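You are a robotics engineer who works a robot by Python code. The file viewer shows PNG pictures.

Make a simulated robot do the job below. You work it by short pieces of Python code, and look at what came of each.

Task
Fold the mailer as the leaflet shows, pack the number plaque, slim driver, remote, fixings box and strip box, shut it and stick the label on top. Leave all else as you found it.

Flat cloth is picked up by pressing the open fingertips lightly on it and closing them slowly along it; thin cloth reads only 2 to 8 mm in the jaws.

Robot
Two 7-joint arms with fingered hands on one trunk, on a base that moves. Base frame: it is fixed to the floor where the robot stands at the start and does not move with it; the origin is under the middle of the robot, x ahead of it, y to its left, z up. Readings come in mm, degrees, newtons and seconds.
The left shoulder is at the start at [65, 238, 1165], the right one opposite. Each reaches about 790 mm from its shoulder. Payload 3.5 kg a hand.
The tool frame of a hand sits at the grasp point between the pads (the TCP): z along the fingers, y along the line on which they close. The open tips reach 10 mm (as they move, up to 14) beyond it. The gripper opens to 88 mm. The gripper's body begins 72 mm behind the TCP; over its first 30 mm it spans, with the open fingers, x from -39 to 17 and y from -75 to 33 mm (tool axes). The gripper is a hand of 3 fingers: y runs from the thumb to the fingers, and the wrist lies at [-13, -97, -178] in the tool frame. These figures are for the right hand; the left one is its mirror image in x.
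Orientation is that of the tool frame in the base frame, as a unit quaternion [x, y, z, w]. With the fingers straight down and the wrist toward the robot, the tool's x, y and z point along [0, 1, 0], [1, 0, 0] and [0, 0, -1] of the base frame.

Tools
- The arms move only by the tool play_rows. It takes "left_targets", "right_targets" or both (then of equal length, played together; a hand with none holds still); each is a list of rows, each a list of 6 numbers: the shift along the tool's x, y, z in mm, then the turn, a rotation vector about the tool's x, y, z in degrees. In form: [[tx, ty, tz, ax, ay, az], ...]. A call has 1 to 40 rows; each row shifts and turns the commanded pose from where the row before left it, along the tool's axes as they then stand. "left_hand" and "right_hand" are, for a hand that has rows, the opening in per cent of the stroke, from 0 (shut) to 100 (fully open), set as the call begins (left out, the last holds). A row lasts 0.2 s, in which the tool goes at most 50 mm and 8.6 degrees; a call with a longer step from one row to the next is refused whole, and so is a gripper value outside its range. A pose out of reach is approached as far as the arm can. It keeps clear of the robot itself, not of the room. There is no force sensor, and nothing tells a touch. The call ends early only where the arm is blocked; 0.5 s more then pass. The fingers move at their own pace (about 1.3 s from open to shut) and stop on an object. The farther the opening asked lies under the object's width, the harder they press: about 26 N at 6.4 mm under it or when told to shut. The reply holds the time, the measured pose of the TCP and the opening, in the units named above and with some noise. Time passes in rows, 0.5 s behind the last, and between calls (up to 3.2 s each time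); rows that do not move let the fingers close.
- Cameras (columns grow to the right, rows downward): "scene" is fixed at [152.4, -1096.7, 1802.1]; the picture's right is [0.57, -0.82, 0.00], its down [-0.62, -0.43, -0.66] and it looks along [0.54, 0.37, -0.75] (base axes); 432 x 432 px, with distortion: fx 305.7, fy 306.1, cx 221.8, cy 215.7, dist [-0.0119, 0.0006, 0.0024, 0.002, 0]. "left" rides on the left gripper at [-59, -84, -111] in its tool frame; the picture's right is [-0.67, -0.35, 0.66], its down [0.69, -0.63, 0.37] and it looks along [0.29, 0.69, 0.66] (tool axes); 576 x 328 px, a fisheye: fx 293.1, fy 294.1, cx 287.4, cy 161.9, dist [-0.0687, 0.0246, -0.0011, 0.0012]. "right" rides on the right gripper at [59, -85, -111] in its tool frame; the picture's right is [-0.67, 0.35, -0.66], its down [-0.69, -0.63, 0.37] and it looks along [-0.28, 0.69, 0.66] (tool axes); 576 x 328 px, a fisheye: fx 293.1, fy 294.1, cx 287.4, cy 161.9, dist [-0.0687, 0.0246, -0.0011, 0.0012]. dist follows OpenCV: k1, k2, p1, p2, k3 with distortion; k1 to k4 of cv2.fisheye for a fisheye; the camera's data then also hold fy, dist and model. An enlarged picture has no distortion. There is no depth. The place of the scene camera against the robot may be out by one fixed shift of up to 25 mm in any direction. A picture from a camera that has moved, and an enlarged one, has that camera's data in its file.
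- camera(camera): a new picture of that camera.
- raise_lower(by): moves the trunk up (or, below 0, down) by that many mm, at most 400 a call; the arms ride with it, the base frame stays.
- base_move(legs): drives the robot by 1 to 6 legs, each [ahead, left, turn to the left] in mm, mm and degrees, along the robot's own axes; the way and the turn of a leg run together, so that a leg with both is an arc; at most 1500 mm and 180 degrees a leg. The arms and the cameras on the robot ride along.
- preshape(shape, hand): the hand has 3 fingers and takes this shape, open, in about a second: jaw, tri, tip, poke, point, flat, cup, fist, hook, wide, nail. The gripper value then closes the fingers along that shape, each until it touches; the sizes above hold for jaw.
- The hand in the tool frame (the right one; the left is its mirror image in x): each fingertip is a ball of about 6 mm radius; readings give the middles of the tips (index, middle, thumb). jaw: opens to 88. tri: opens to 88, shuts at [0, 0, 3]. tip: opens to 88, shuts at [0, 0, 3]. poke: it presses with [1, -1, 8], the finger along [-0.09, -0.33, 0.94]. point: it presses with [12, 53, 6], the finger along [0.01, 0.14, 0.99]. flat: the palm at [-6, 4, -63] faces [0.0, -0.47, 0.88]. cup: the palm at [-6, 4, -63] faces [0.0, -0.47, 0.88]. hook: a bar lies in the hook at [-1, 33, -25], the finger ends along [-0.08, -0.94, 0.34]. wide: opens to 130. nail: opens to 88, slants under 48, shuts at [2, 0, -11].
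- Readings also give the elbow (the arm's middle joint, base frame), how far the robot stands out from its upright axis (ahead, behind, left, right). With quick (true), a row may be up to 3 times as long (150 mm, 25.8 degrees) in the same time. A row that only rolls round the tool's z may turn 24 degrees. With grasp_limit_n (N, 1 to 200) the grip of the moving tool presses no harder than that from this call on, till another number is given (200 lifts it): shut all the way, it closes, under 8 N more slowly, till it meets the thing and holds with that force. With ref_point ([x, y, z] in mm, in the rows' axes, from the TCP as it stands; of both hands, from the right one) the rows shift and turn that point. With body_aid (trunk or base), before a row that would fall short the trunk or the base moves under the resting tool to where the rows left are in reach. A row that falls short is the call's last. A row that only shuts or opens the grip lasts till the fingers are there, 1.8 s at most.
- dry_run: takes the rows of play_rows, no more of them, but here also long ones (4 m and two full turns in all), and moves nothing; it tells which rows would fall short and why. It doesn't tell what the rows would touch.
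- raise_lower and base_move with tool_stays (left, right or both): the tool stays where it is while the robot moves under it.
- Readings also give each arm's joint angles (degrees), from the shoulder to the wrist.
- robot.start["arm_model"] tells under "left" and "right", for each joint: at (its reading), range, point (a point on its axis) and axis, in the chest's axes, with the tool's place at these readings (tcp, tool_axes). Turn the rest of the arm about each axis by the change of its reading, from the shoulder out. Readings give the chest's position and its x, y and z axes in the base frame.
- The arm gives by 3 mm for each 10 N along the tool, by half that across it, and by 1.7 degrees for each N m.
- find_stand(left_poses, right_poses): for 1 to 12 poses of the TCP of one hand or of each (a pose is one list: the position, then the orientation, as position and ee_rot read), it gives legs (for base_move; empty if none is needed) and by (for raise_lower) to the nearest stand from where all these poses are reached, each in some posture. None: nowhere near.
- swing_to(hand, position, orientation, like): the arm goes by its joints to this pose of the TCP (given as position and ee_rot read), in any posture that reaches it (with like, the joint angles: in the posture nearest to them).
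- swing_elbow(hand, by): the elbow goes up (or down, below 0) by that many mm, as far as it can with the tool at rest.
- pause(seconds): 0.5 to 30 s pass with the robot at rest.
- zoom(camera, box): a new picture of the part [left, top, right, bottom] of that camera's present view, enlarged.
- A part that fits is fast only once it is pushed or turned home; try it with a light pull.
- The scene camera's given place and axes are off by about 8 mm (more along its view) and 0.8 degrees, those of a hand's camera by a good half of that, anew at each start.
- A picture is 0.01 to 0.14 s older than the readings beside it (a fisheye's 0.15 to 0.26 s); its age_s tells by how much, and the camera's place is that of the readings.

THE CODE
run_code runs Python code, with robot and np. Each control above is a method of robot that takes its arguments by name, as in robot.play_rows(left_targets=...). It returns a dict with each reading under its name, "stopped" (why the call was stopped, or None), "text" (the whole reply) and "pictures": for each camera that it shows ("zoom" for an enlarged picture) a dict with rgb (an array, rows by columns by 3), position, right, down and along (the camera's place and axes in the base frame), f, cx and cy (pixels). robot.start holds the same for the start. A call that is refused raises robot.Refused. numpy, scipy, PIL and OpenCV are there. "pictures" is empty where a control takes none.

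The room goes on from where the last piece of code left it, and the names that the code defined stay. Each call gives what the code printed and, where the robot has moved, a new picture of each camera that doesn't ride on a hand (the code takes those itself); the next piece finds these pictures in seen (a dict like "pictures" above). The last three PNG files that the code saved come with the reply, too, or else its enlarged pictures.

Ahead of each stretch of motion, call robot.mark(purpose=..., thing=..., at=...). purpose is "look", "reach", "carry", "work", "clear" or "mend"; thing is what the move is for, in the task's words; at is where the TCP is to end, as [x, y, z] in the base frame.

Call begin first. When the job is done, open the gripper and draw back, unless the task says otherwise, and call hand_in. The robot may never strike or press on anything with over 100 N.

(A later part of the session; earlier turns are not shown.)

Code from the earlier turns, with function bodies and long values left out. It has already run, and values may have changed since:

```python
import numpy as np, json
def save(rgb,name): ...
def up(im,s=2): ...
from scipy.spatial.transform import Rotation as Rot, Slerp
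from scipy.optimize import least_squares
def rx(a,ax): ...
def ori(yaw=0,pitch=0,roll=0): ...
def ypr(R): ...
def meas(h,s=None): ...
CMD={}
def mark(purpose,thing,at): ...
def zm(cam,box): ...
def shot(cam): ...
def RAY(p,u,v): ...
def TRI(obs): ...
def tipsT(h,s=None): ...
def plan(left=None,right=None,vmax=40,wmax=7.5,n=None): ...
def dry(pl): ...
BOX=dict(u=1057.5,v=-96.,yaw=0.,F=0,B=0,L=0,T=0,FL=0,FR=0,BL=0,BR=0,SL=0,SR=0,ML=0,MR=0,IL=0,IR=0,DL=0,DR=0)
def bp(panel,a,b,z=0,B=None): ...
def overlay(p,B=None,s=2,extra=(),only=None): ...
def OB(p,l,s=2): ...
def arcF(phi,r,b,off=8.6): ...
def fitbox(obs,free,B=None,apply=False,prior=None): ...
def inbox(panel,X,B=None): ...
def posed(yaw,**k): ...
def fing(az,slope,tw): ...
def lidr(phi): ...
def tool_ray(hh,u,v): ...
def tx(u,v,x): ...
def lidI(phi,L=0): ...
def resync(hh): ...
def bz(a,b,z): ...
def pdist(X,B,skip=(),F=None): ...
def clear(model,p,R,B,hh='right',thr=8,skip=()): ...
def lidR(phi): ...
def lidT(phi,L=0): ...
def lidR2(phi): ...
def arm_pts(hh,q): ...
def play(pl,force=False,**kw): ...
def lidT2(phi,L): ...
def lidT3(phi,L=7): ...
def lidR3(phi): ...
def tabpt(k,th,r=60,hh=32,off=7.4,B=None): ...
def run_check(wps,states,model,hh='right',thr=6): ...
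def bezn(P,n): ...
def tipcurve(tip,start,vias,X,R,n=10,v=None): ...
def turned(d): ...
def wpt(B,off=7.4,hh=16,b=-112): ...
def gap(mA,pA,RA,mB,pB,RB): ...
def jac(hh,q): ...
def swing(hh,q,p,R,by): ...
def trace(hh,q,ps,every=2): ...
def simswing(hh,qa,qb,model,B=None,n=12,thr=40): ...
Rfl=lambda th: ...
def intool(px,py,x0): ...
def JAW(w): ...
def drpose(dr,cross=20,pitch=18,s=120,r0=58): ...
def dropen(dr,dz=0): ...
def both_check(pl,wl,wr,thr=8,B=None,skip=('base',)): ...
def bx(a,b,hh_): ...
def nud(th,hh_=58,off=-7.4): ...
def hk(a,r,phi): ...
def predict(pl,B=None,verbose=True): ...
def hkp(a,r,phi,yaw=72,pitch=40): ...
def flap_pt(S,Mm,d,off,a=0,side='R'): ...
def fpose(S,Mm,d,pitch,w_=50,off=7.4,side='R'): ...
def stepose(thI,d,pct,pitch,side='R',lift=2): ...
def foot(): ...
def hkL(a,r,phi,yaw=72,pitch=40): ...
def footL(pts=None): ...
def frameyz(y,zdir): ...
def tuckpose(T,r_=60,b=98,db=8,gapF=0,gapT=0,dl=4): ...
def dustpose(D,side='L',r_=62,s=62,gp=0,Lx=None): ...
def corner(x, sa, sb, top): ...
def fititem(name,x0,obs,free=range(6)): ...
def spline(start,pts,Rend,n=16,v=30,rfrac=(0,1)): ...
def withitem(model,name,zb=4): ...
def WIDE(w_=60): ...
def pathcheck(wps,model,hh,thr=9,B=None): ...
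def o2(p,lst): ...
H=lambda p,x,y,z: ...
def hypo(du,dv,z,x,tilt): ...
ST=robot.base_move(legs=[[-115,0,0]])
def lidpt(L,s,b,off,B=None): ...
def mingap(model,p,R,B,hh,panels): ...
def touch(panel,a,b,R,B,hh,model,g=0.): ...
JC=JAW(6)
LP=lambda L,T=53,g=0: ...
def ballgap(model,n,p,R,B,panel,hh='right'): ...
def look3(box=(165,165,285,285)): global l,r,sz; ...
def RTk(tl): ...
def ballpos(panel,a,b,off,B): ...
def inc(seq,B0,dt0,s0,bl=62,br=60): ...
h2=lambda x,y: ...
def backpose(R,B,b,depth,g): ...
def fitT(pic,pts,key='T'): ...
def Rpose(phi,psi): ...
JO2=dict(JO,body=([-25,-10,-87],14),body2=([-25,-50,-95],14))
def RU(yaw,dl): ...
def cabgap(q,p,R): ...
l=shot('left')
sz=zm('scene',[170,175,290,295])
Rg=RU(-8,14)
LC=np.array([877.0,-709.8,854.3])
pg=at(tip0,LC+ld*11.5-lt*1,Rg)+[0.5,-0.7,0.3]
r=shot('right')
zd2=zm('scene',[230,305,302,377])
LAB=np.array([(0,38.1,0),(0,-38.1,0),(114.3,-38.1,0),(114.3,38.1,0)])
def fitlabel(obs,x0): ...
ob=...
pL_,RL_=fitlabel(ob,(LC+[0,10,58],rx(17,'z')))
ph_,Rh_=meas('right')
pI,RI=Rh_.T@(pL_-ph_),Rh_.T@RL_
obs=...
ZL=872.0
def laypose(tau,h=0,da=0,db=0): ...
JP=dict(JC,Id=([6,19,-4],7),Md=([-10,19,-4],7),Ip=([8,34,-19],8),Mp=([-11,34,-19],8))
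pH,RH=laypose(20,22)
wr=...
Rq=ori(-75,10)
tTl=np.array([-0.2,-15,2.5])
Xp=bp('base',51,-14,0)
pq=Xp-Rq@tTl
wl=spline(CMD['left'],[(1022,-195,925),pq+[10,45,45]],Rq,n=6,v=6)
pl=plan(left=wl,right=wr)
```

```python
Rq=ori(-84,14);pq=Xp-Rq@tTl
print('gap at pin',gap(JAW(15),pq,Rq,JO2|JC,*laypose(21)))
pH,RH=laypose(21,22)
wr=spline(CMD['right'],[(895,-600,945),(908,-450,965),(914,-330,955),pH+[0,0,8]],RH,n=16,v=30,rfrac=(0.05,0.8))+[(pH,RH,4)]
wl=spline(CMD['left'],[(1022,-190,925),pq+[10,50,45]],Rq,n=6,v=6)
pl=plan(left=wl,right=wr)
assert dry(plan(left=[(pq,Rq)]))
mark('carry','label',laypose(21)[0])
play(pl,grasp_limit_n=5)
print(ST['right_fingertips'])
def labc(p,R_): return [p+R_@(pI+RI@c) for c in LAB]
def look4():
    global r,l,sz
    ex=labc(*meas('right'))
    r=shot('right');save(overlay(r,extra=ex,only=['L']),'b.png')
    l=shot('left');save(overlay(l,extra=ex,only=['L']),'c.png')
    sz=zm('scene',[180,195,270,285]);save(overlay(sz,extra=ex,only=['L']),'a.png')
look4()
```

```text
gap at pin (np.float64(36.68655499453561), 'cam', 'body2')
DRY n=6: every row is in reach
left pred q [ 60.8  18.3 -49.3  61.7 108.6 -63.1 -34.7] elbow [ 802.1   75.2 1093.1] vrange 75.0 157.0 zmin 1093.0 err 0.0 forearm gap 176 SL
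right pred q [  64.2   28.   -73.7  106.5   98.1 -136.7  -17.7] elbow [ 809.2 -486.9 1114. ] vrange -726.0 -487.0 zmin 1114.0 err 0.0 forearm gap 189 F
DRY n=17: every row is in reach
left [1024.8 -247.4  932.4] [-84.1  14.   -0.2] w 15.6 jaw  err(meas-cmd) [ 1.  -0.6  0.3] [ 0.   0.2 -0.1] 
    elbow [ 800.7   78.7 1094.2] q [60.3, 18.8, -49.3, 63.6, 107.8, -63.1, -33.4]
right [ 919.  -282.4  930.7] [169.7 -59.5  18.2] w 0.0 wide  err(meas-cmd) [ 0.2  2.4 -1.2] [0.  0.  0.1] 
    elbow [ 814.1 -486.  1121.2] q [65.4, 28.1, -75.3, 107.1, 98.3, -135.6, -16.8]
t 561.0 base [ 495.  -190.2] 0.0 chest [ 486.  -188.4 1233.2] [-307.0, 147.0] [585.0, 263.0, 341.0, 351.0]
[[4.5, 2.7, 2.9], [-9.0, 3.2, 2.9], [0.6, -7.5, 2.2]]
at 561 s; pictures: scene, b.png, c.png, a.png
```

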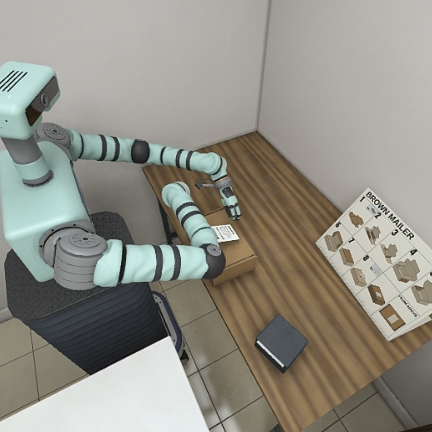

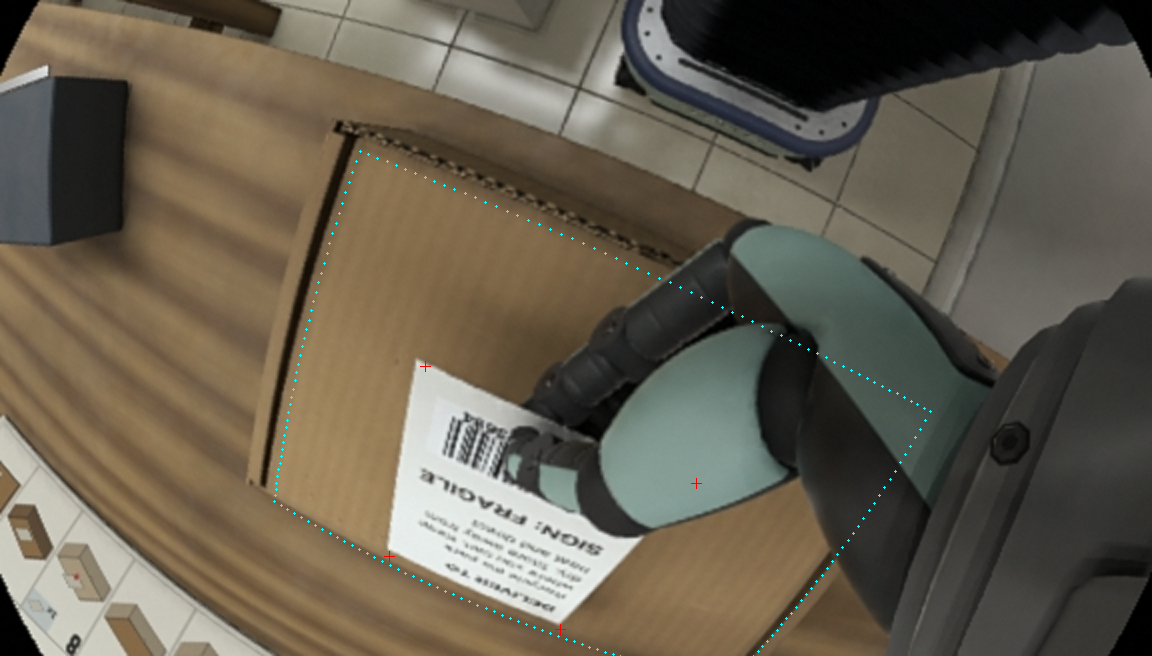

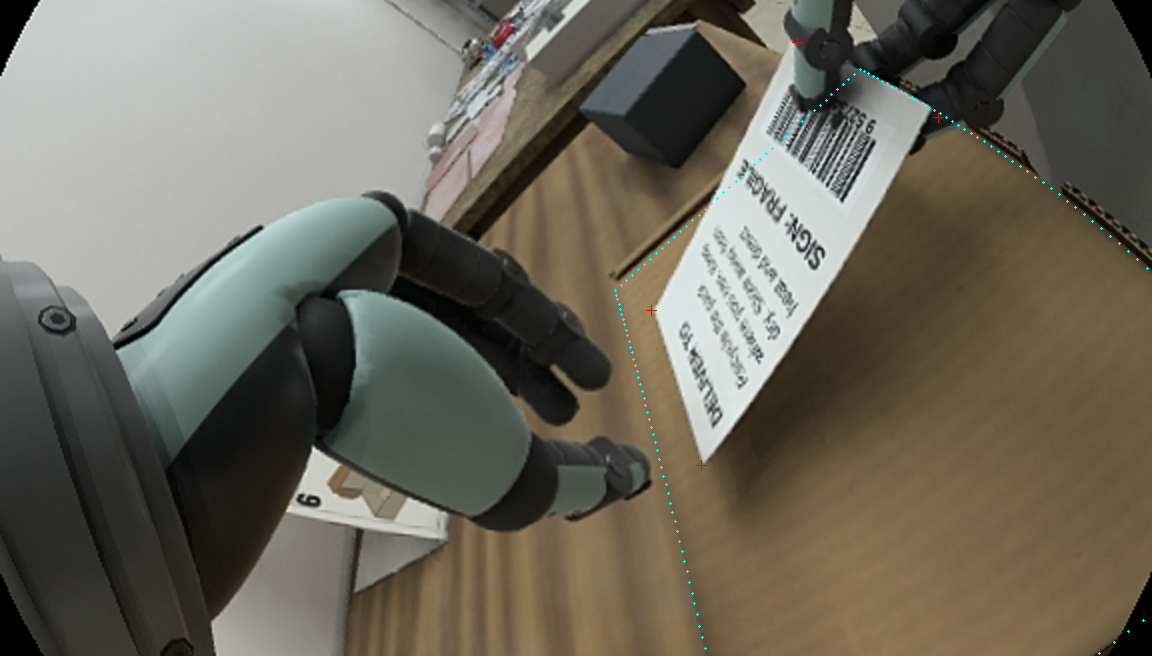

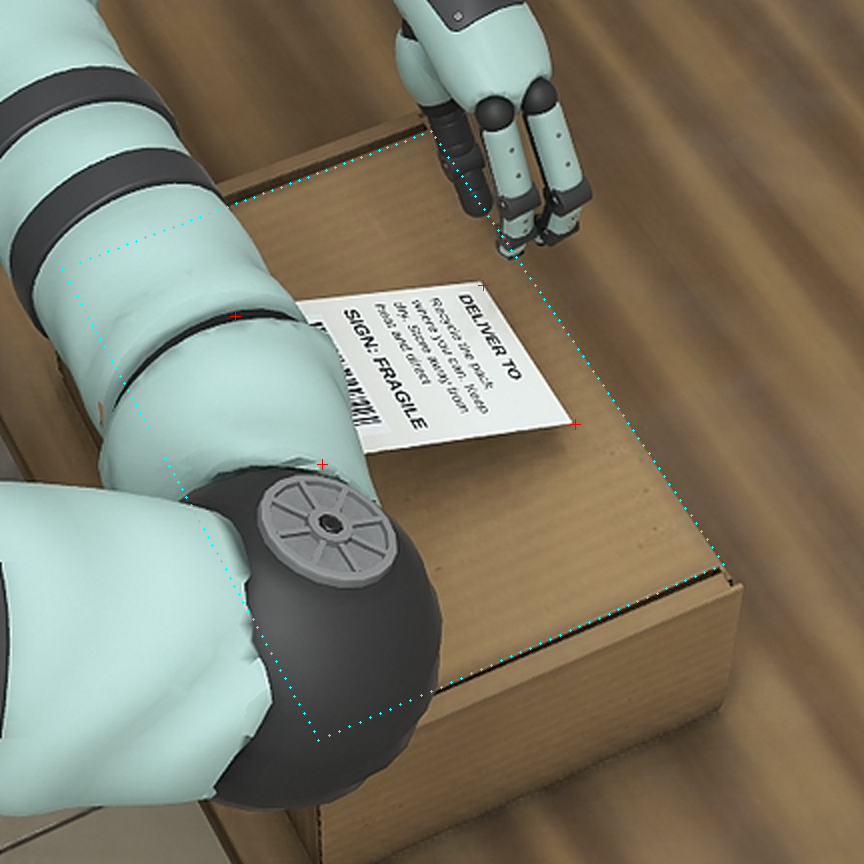

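```python
ob=[(sz,*h2(x,y),i,1) for x,y,i in((575,425,2),(479,282,3))]+[(r,*h2(x,y),i,0.6) for x,y,i in((415,358,1),(387,548,2),(558,624,3))]+[(l,*h2(x,y),i,1) for x,y,i in((930,107,0),(656,313,2),(704,463,3))]
ph_,Rh_=meas('right')
pL_,RL_=fitlabel(ob,(ph_+Rh_@pI,Rh_@RI))
print('corners in box',[inbox('base',pL_+RL_@c).round(1) for c in LAB])
X=TRI([(sz,*h2(721,569)),(r,*h2(265,490)),(l,*h2(617,285))]);print('lid BR',X,inbox('base',X[0]))
X=TRI([(sz,*h2(742,584)),(r,*h2(246,483)),(l,*h2(610,274))]);print('wall BR',X,inbox('base',X[0]))
print('lid BL',inbox('base',H(sz,428,130,872)),'wall BL',inbox('base',H(sz,419,111,872)),'lid FR',inbox('base',H(r,359,138,872)),'wall FR',inbox('base',H(r,331,126,872)))
```

```text
label [ 910.5 -287.1  933.3] ypr [ 0.6 21.2  2.5] res [0.9 1.2 0.2 1.7 1.5 0.5 0.3 0.2]
corners in box [array([-51.3,  17.7, 154.4]), array([-49.9, -58.5, 151.3]), array([ 56.7, -54.8, 110. ]), array([ 55.3,  21.3, 113.1])]
lid BR (array([1040.8, -395.9,  869.4]), [1.6, 2.4, 1.4]) [  82.2 -126.2   88.9]
wall BR (array([1042.4, -406.6,  871.2]), [2.3, 2.8, 1.3]) [  84.1 -136.8   90.7]
lid BL [ 82.8 121.1  91.5] wall BL [ 84.3 132.5  91.5] lid FR [ -89.9 -123.2   91.5] wall FR [ -90.4 -136.7   91.5]
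at 561 s; pictures: none, as the robot has not moved
```

```python
pI,RI=Rh_.T@(pL_-ph_),Rh_.T@RL_
ZL=871.0
e_=np.array([0.2,1.8,0.5])
pa,Ra_=laypose(21,9,-3,-2.2);pb,Rb_=laypose(21,-1.5,-3,-2.2)
print({n:round((pb+Rb_@np.array(t))[2]-r_-ZL,1) for n,(t,r_) in JP.items() if n in('Id','Md','Ip','Mp')})
play(plan(right=[(pa-e_,Ra_,7,2),(pb-e_,Rb_,3.5)]))
look4()
```

```text
{'Id': np.float64(16.2), 'Md': np.float64(13.1), 'Ip': np.float64(9.5), 'Mp': np.float64(5.8)}
right pred q [  62.8   25.9  -77.   102.9   94.1 -134.9  -18. ] elbow [ 806.3 -477.9 1104.5] vrange -484.0 -478.0 zmin 1105.0 err 0.001 forearm gap 165 F
DRY n=6: every row is in reach
left [1024.7 -247.3  932.5] [-84.   14.   -0.1] w 15.6 jaw  err(meas-cmd) [ 0.9 -0.4  0.4] [0.  0.1 0. ] 
    elbow [ 805.4   79.2 1092. ] q [60.4, 19.0, -49.3, 63.8, 107.8, -63.1, -33.2]
right [ 916.6 -286.4  906.3] [172.3 -59.9  22.5] w 0.0 wide  err(meas-cmd) [ 0.5 -0.7 -0.9] [ 0.1  0.1 -0.1] 
    elbow [ 807.3 -478.3 1102.6] q [63.0, 25.8, -76.9, 103.7, 95.3, -136.2, -16.4]
t 562.5 base [ 495.  -190.2] 0.0 chest [ 487.6 -188.3 1231.6] [-307.0, 147.0] [585.0, 263.0, 342.0, 344.0]
at 563 s; pictures: scene, b.png, c.png, a.png
```

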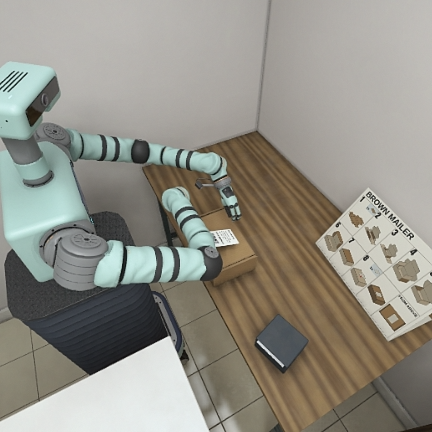

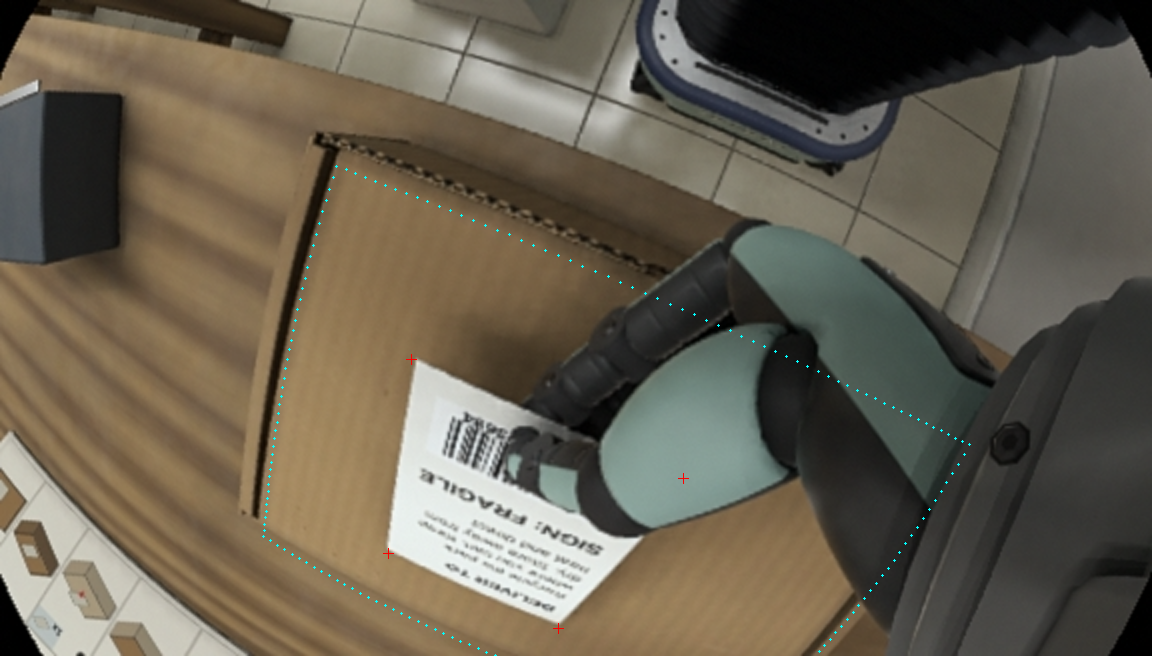

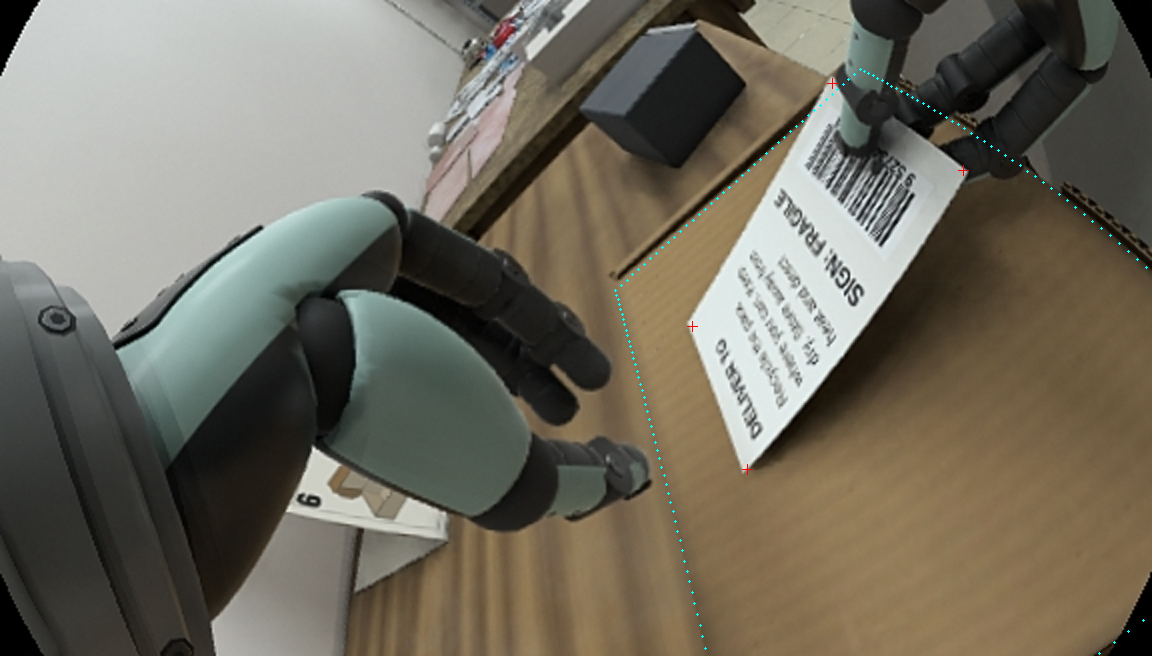

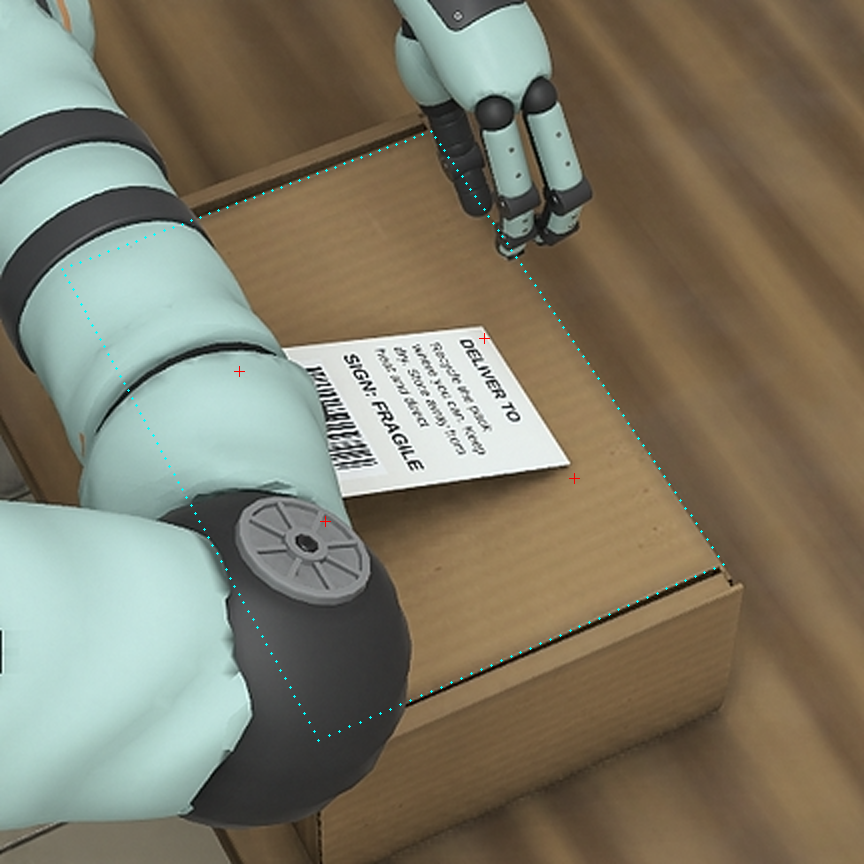

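```python
ob=[(sz,*h2(x,y),i,1) for x,y,i in((570,464,2),(481,326,3))]+[(r,*h2(x,y),i,0.5) for x,y,i in((415,358,1),(387,548,2),(558,624,3))]+[(l,*h2(x,y),i,1) for x,y,i in((968,172,0),(688,322,2),(745,472,3))]
ph_,Rh_=meas('right')
pL_,RL_=fitlabel(ob,(ph_+Rh_@pI,Rh_@RI))
print('corners in box',[inbox('base',pL_+RL_@c).round(1) for c in LAB])
print([(inbox('base',H(sz,x,y,871)).round(1),inbox('base',H(l,x2,y2,871)).round(1)) for (x,y),(x2,y2) in(((570,464),(688,322)),((481,326),(745,472)))])
save(zm('left',[320,140,420,250])['rgb'],'c.png');save(up(zm('scene',[222,225,252,255])['rgb'],2),'a.png')
```

```text
label [ 907.4 -287.   911.8] ypr [-2.1 20.5 -0.9] res [1.5 1.5 1.1 2.6 2.6 1.  0.3 0.4]
corners in box [array([-53.4,  17.8, 130.7]), array([-54. , -58.4, 131.8]), array([ 53. , -59.9,  91.8]), array([53.6, 16.3, 90.7])]
[(array([ 54.2, -57.4,  90.5]), array([ 53.5, -61.9,  90.5])), (array([54.6, 18.1, 90.5]), array([53.5, 16.7, 90.5]))]
at 563 s; pictures: c.png, a.png
```

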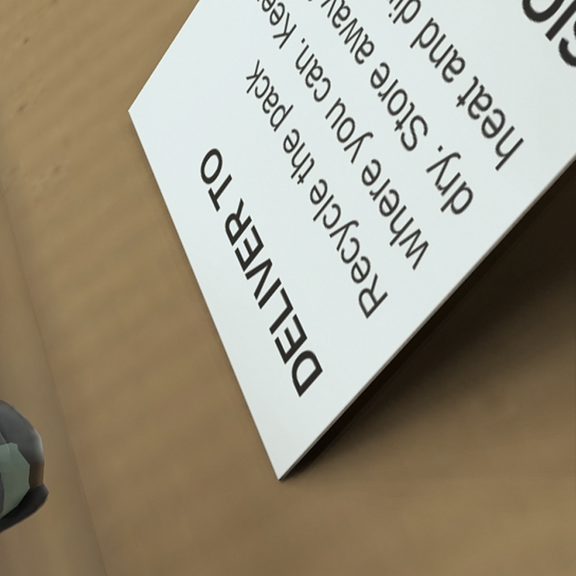

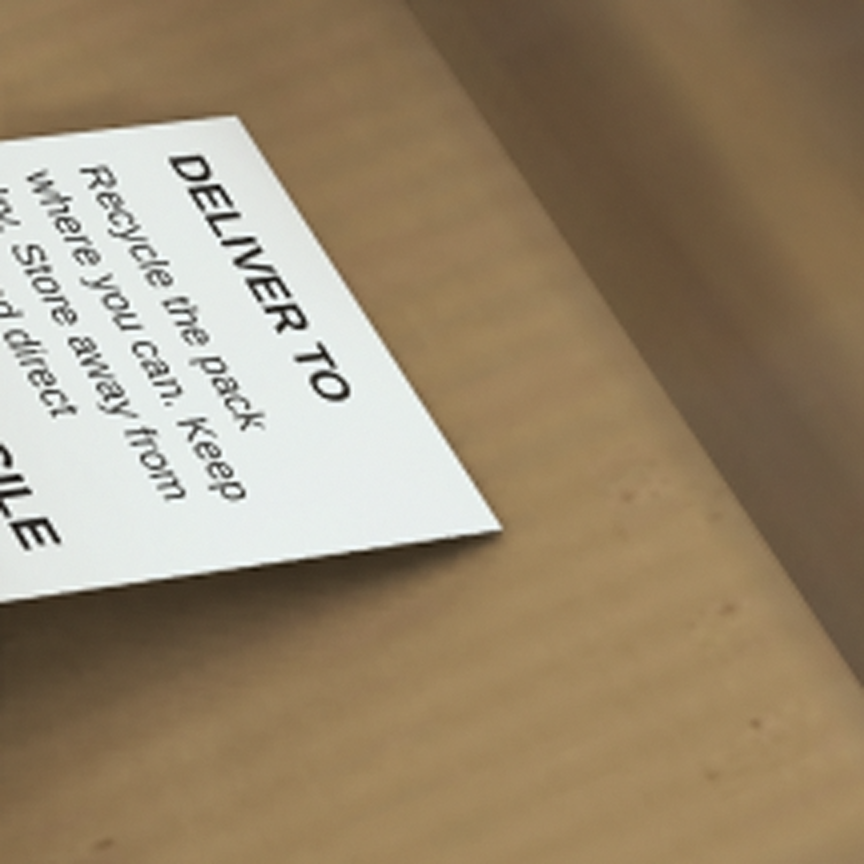

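```python
Xp=bp('base',49.5,-19,0);Xp[2]=878.2
pq=Xp-Rq@tTl-np.array([0.8,-0.4,0.4])
wl=spline(CMD['left'],[pq+[5,18,28],pq+[1,2,9]],Rq,n=6,v=18)+[(pq,Rq,4)]
mark('work','label',pq)
play(plan(left=wl))
print([inbox('base',x).round(1) for x in tipsT('left')])
look4()
```

```text
left pred q [ 60.2   7.6 -50.7  50.6 104.  -56.8 -40.9] elbow [ 795.3   22.1 1077.7] vrange 22.0 66.0 zmin 1078.0 err 0.0 forearm gap 126 SL
DRY n=7: every row is in reach
left [1012.9 -301.8  886.6] [-84.1  13.9  -0.1] w 16.8 jaw  err(meas-cmd) [ 1.5 -0.3  2.7] [ 0.   0.1 -0.1] 
    elbow [ 793.6   24.4 1078.9] q [60.2, 8.1, -50.3, 51.7, 103.6, -57.5, -39.9]
right [ 916.5 -286.3  905.8] [172.3 -59.9  22.5] w 0.0 wide  err(meas-cmd) [ 0.3 -0.5 -1.4] [ 0.1  0.1 -0.1] 
    elbow [ 806.1 -477.2 1105. ] q [62.9, 25.7, -76.9, 103.6, 95.1, -136.1, -16.6]
t 564.4 base [ 495.  -190.2] 0.0 chest [ 487.1 -188.5 1231.6] [-307.0, 147.0] [574.0, 263.0, 302.0, 344.0]
[array([ 49.1, -48.6, 106.6]), array([ 64.4, -46.4, 105.8]), array([ 51.5, -20. ,  99.6])]
at 564 s; pictures: scene, b.png, c.png, a.png
```

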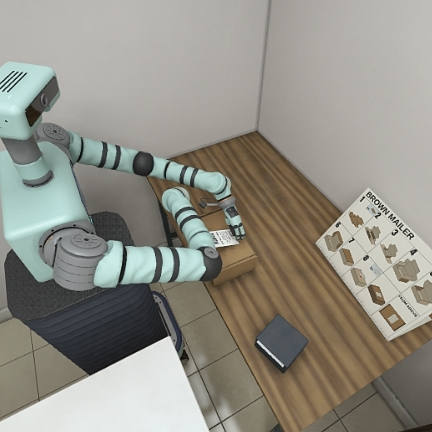

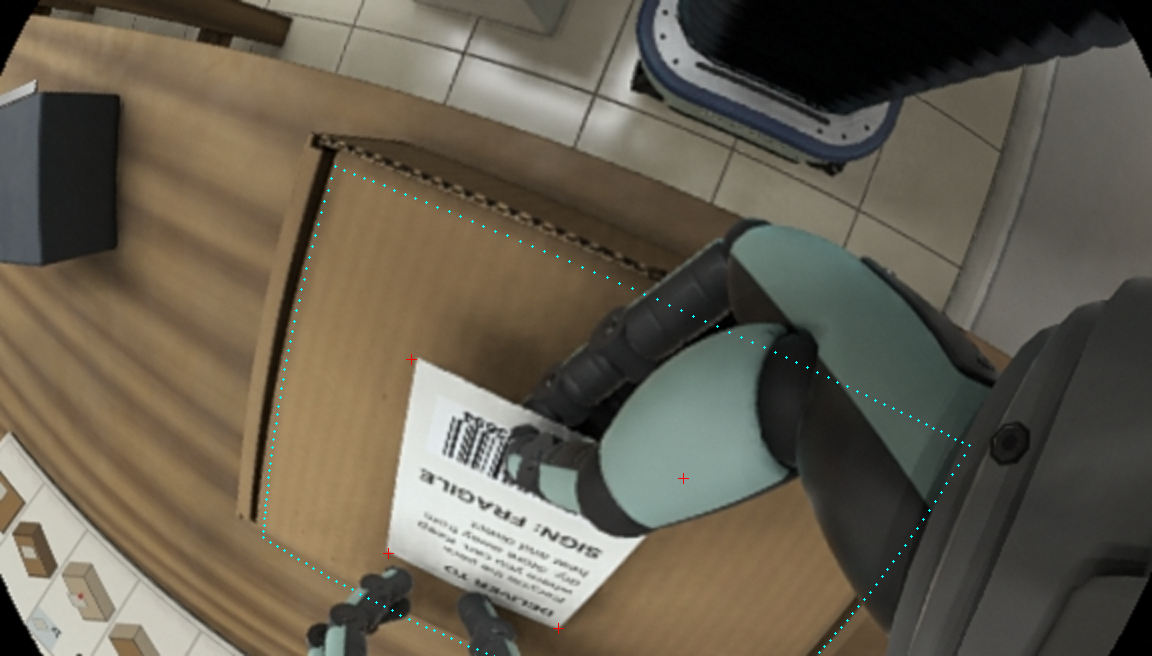

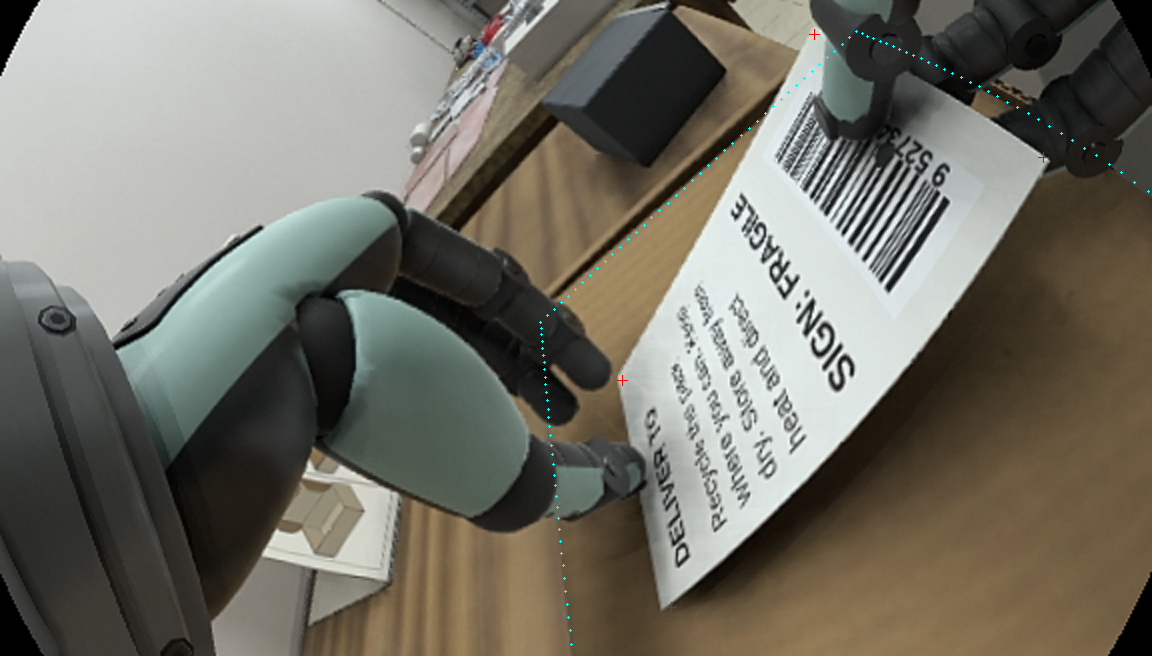

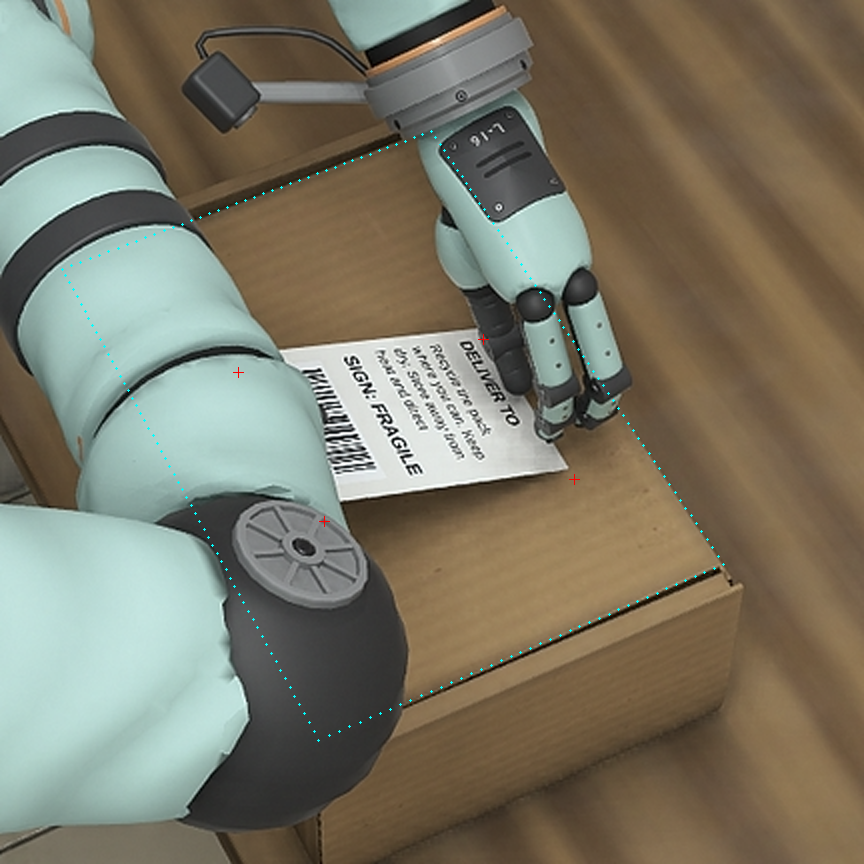

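```python
p0,Ra=CMD['right'];d=rx(BOX['yaw'],'z')@[1,0,0]
mark('clear','label',p0-d*60+[0,-10,5])
play(plan(right=[(p0+[0,0,2],Ra,5,2)]),right_hand=13,quiet=True);print(ST['right_fingertips'])
play(plan(right=[(p0-d*14+[0,0,1],Ra,5),(p0-d*34+[0,0,1],Ra,7),(p0-d*55+[0,-8,6],Ra,10)]))
look4()
```

```text
right pred q [  62.9   26.   -76.7  103.5   95.1 -136.   -17.1] elbow [ 807.8 -478.4 1103.7] vrange -478.0 -478.0 zmin 1103.0 err 0.0 forearm gap 166 F
DRY n=2: every row is in reach
[[5.1, 7.8, 3.8], [-8.2, 8.7, 2.6], [-0.3, -13.3, 1.9]]
right pred q [  65.4   27.8  -83.6  114.8  101.9 -139.3   -2. ] elbow [ 812.9 -484.2 1115.8] vrange -484.0 -479.0 zmin 1104.0 err 0.001 forearm gap 167 F
DRY n=8: every row is in reach
left [1012.7 -301.7  884. ] [-84.   14.   -0.1] w 18.3 jaw  err(meas-cmd) [ 1.2 -0.3  0.1] [0.  0.1 0. ] 
    elbow [ 792.6   20.3 1077.4] q [60.0, 8.2, -50.3, 51.9, 103.5, -57.3, -39.9]
right [ 862.  -291.6  912.4] [172.3 -59.9  22.5] w 17.8 wide  err(meas-cmd) [ 0.8  0.9 -0.8] [ 0.1  0.1 -0.1] 
    elbow [ 812.3 -484.4 1114.7] q [65.9, 27.4, -83.8, 114.9, 102.4, -139.5, -1.3]
t 568.2 base [ 495.  -190.2] 0.0 chest [ 487.5 -188.6 1231.3] [-307.0, 147.0] [573.0, 263.0, 302.0, 356.0]
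at 568 s; pictures: scene, b.png, c.png, a.png
```

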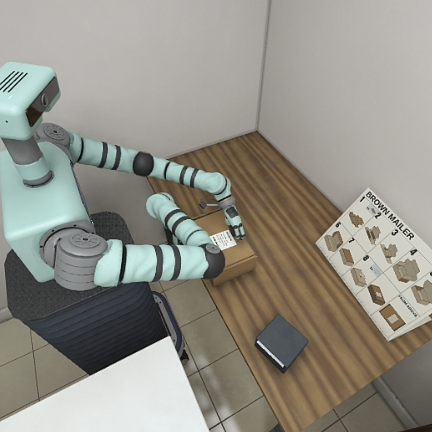

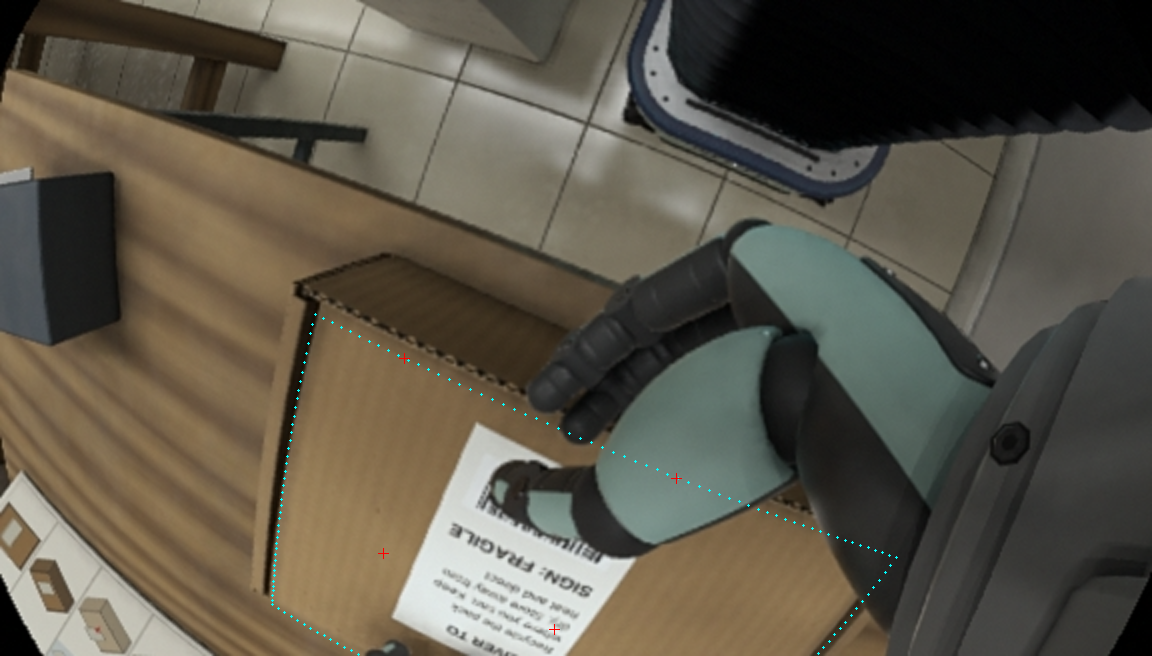

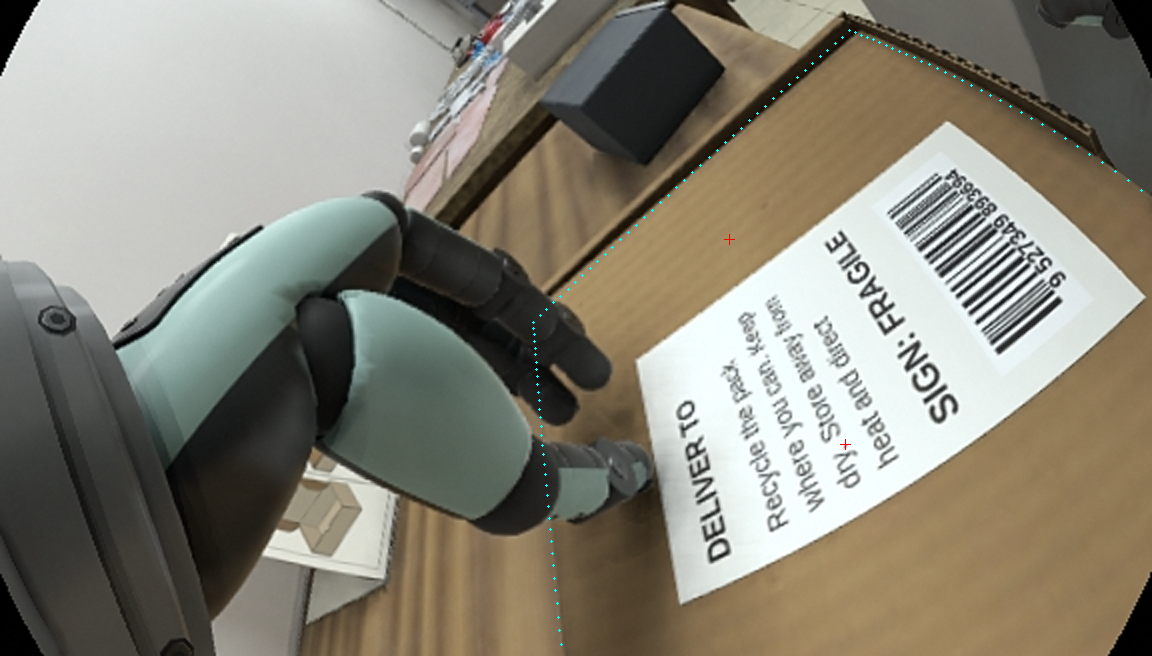

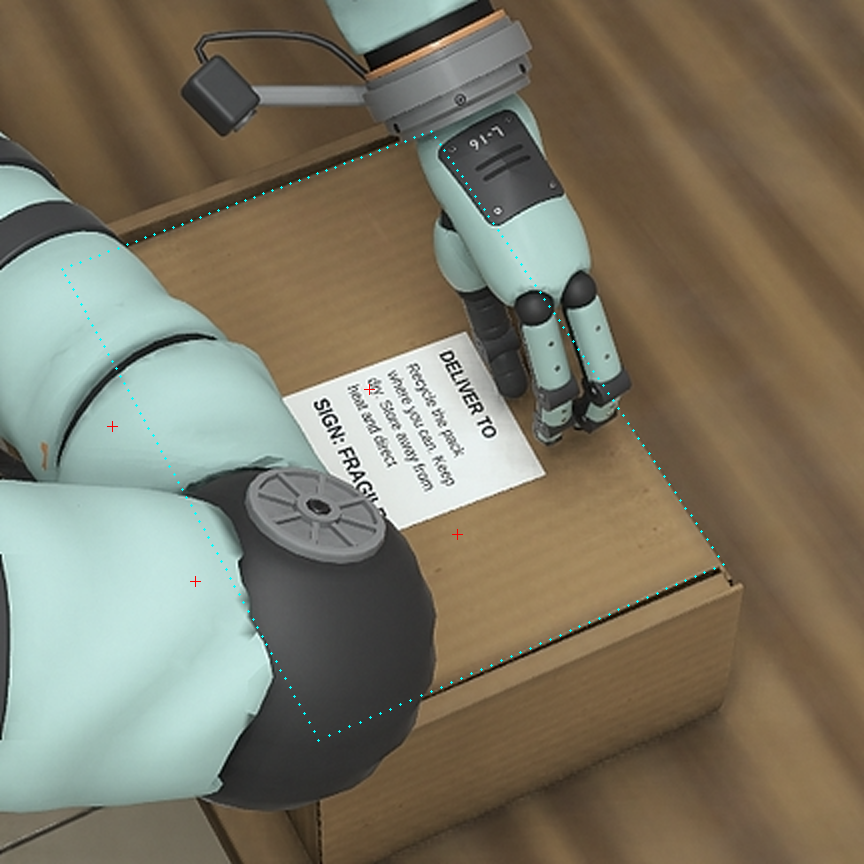

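```python
ob=[(sz,*h2(x,y),i,1) for x,y,i in((546,476,2),(465,331,3))]+[(r,*h2(x,y),i,0.5) for x,y,i in((476,422,1),(391,618,2))]+[(l,*h2(x,y),i,1) for x,y,i in((1146,297,0),(948,121,1),(636,361,2),(680,605,3))]
pL_,RL_=fitlabel(ob,(bp('base',-68,-21,91),rx(-1.3,'z')))
C_=np.array([inbox('base',pL_+RL_@c) for c in LAB]);print(C_.round(1),C_.mean(0))
print('left cam, z=872: label',[inbox('base',H(l,x,y,872)).round(1)[:2] for x,y in((1146,297),(948,121),(636,361),(680,605))])
print('lid front edge',[inbox('base',H(l,x,y,872)).round(1)[:2] for x,y in((850,27),(1000,90),(1140,186))],'wall outer',[inbox('base',H(l,x,y,872)).round(1)[:2] for x,y in((845,12),(1000,72),(1090,128))])
print('right cam: label',[inbox('base',H(r,x,y,872)).round(1)[:2] for x,y in((476,422),(391,618))],'box corners',[inbox('base',H(r,x,y,872)).round(1)[:2] for x,y in((294,284),(251,587),(314,300),(270,598))])
```

```text
label [ 891.7 -280.2  866.6] ypr [-4.5 -2.2  0.6] res [0.9 0.9 0.5 0.5 0.3 0.3 0.5 0.8]
[[-67.4  24.1  86.5]
 [-71.6 -52.   85.7]
 [ 42.4 -58.3  90.2]
 [ 46.6  17.7  90.9]] [-12.5 -17.1  88.3]
left cam, z=872: label [array([-64.7,  26.1]), array([-68.9, -45.6]), array([ 41. , -56.4]), array([45.3, 18.1])]
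lid front edge [array([ -84.5, -118.2]), array([-86. , -40.3]), array([-83.6,   9.2])] wall outer [array([ -90.7, -129.7]), array([-91.7, -45.2]), array([-89.5, -10.6])]
right cam: label [array([-76. , -50.9]), array([ 39.2, -57.8])] box corners [array([ -93.3, -132.8]), array([  77. , -134.5]), array([ -91.2, -122.5]), array([  76. , -122.1])]
at 568 s; pictures: none, as the robot has not moved
```

```python
p0,Ra=CMD['right']
Rend=rx(-25,'y')@ori(130,0)
wr=spline((p0,Ra),[(850,-350,935),(862,-470,975)],Rend,n=10,v=24)
Rc=ori(-88,0);Xc=bp('base',-12.5,-17,0);Xc[2]=876.0
pl0=CMD['left'][0]
wl=spline(CMD['left'],[pl0+[-4,1,12],(980,-292,900),Xc+[2,0,14]],Rc,n=8,v=12,rfrac=(0.1,0.9))+[(Xc,Rc,5)]
pl=plan(left=wl,right=wr);both_check(pl,28,30,thr=2)
mark('work','label',Xc)
play(pl,left_hand=48,right_hand=65,grasp_limit_n=30)
print([inbox('base',x).round(1) for x in tipsT('left')])
def look5():
    global r,l,sz
    ex=[bp('base',a,b,z) for a,b,z in((-60.8,16.4,87),(-60.8,-59.8,87),(53.5,-59.8,90.5),(53.5,16.4,90.5))]
    r=shot('right');save(overlay(r,extra=ex,only=['L']),'b.png')
    l=shot('left');save(overlay(l,extra=ex,only=['L']),'c.png')
    sz=zm('scene',[180,195,270,285]);save(overlay(sz,extra=ex,only=['L']),'a.png')
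look5()
```

```text
8 [ 949. -285.  880.] [ 858. -452.  970.] gap 130 Im M I-L 2-, M-L 1-, T-L 1- | 
9 [ 949. -285.  876.] [ 862. -470.  975.] gap 141 Im Md I-L -3-, M-L -3-, T-L -3- | 
left pred q [ 61.4  14.2 -62.6  69.8  93.9 -63.8 -15.7] elbow [ 801.3   51.6 1084.8] vrange 28.0 54.0 zmin 1080.0 err 0.001 forearm gap 135 ML
right pred q [ 22.3  74.2 -22.5 120.1 123.8 -90.6 -69.5] elbow [ 620.7 -705.9 1155.9] vrange -706.0 -517.0 zmin 1111.0 err 0.0 forearm gap 196 F
DRY n=10: every row is in reach
left [ 950.1 -286.7  877.6] [-87.5   0.1  -0.1] w 40.7 jaw  err(meas-cmd) [ 1.5 -2.1  1.6] [-0.1  0.1  0.5] 
    elbow [ 804.2   53.5 1087.5] q [62.2, 15.2, -63.8, 70.8, 94.5, -62.5, -15.2]
right [ 861.9 -468.5  974.9] [127.5 -15.6 -19.5] w 80.1 wide  err(meas-cmd) [-0.1  1.5 -0.1] [0.1 0.3 0.2] 
    elbow [ 623.  -703.5 1151.4] q [22.2, 73.2, -21.6, 120.7, 123.8, -92.4, -67.7]
t 570.7 base [ 495.  -190.2] 0.0 chest [ 485.6 -189.9 1231.8] [-307.0, 147.0] [518.0, 263.0, 313.0, 594.0]
[array([-14.2, -46.7,  94.2]), array([  1.3, -45.1,  94.7]), array([-13.3,   8.1,  93.4])]
at 571 s; pictures: scene, b.png, c.png, a.png
```

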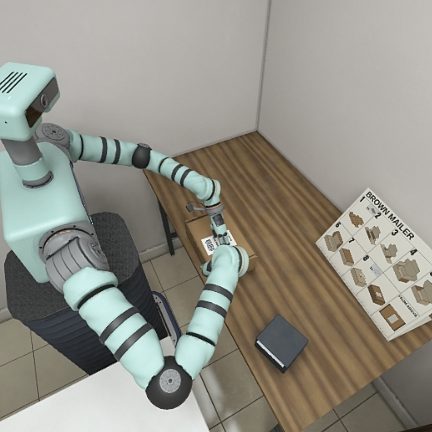

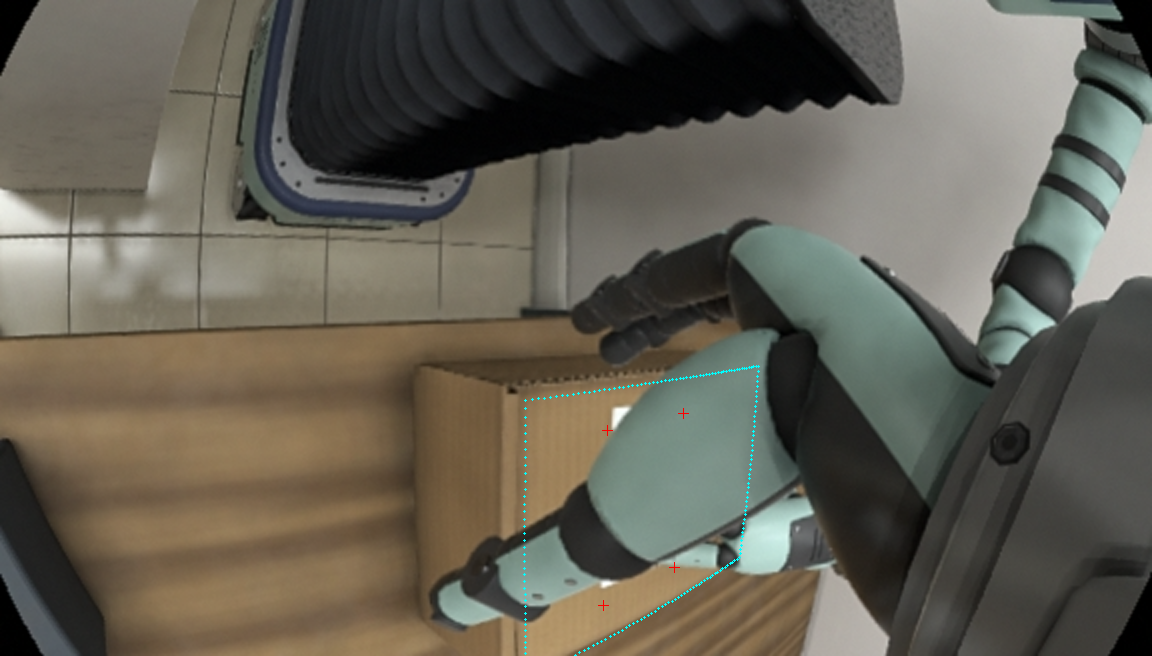

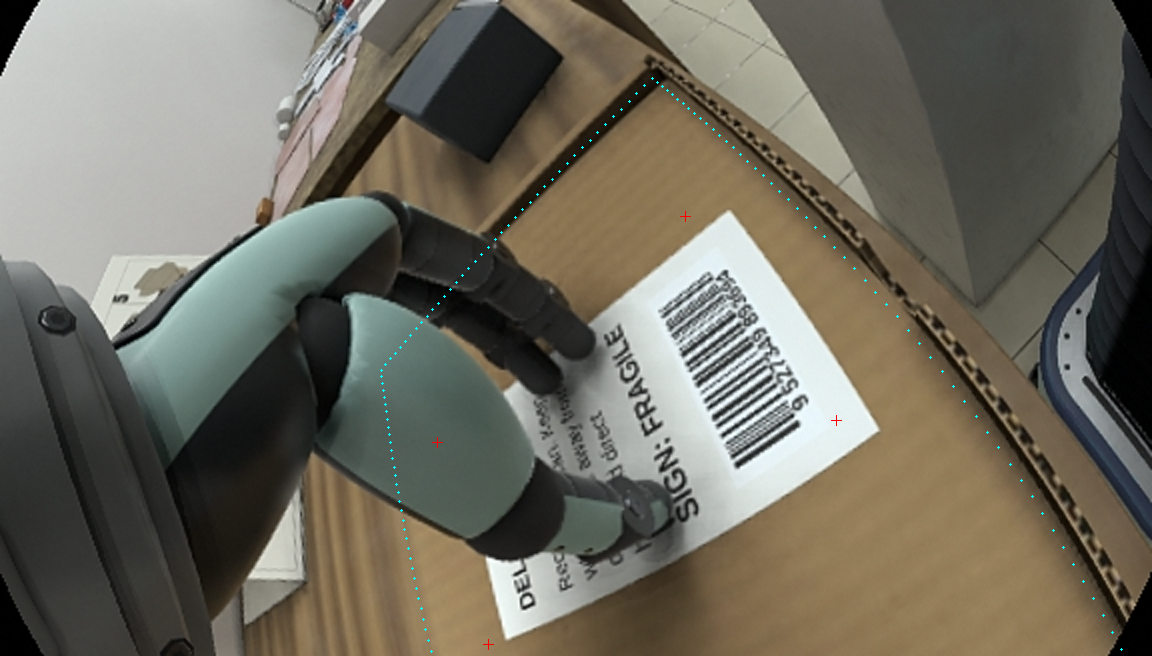

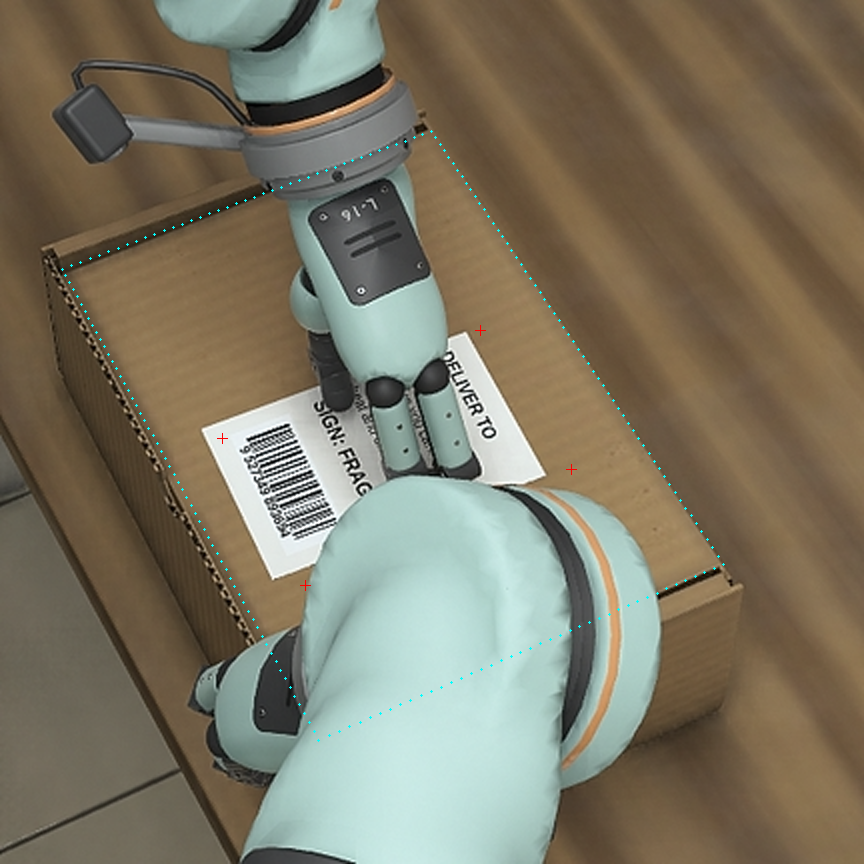

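```python
Rc2=ori(-84.8,0);Xc2=bp('base',-12.5+9.5,-17-4.5,0);Xc2[2]=875.6
play(plan(left=[(Xc+[0,0,-0.6],Rc,3),(Xc2,Rc2,3)]))
print([inbox('base',x).round(1) for x in tipsT('left')])
look5()
```

```text
left pred q [ 62.8  13.4 -63.8  67.1  93.2 -61.2 -14.2] elbow [ 802.4   44.4 1091. ] vrange 44.0 50.0 zmin 1089.0 err 0.0 forearm gap 144 DL
DRY n=4: every row is in reach
left [ 958.5 -291.6  877.7] [-84.7   0.1   0.1] w 42.1 jaw  err(meas-cmd) [ 0.5 -2.4  2.1] [-0.1 -0.1  0.1] 
    elbow [ 802.4   48.6 1089.2] q [62.9, 14.0, -63.8, 68.5, 92.8, -61.3, -13.0]
right [ 861.1 -469.   974.6] [127.5 -15.8 -19.3] w 80.1 wide  err(meas-cmd) [-0.9  1.  -0.4] [-0.2  0.2  0.2] 
    elbow [ 623.  -703.5 1151.4] q [22.2, 73.1, -21.7, 120.7, 123.6, -92.4, -67.6]
t 572.0 base [ 495.  -190.2] 0.0 chest [ 485.2 -189.  1232.3] [-307.0, 147.0] [521.0, 263.0, 311.0, 594.0]
[array([ -4.3, -51.5,  94.2]), array([  9.6, -48.9,  94.6]), array([-5.2,  4.4, 94.2])]
at 572 s; pictures: scene, b.png, c.png, a.png
```

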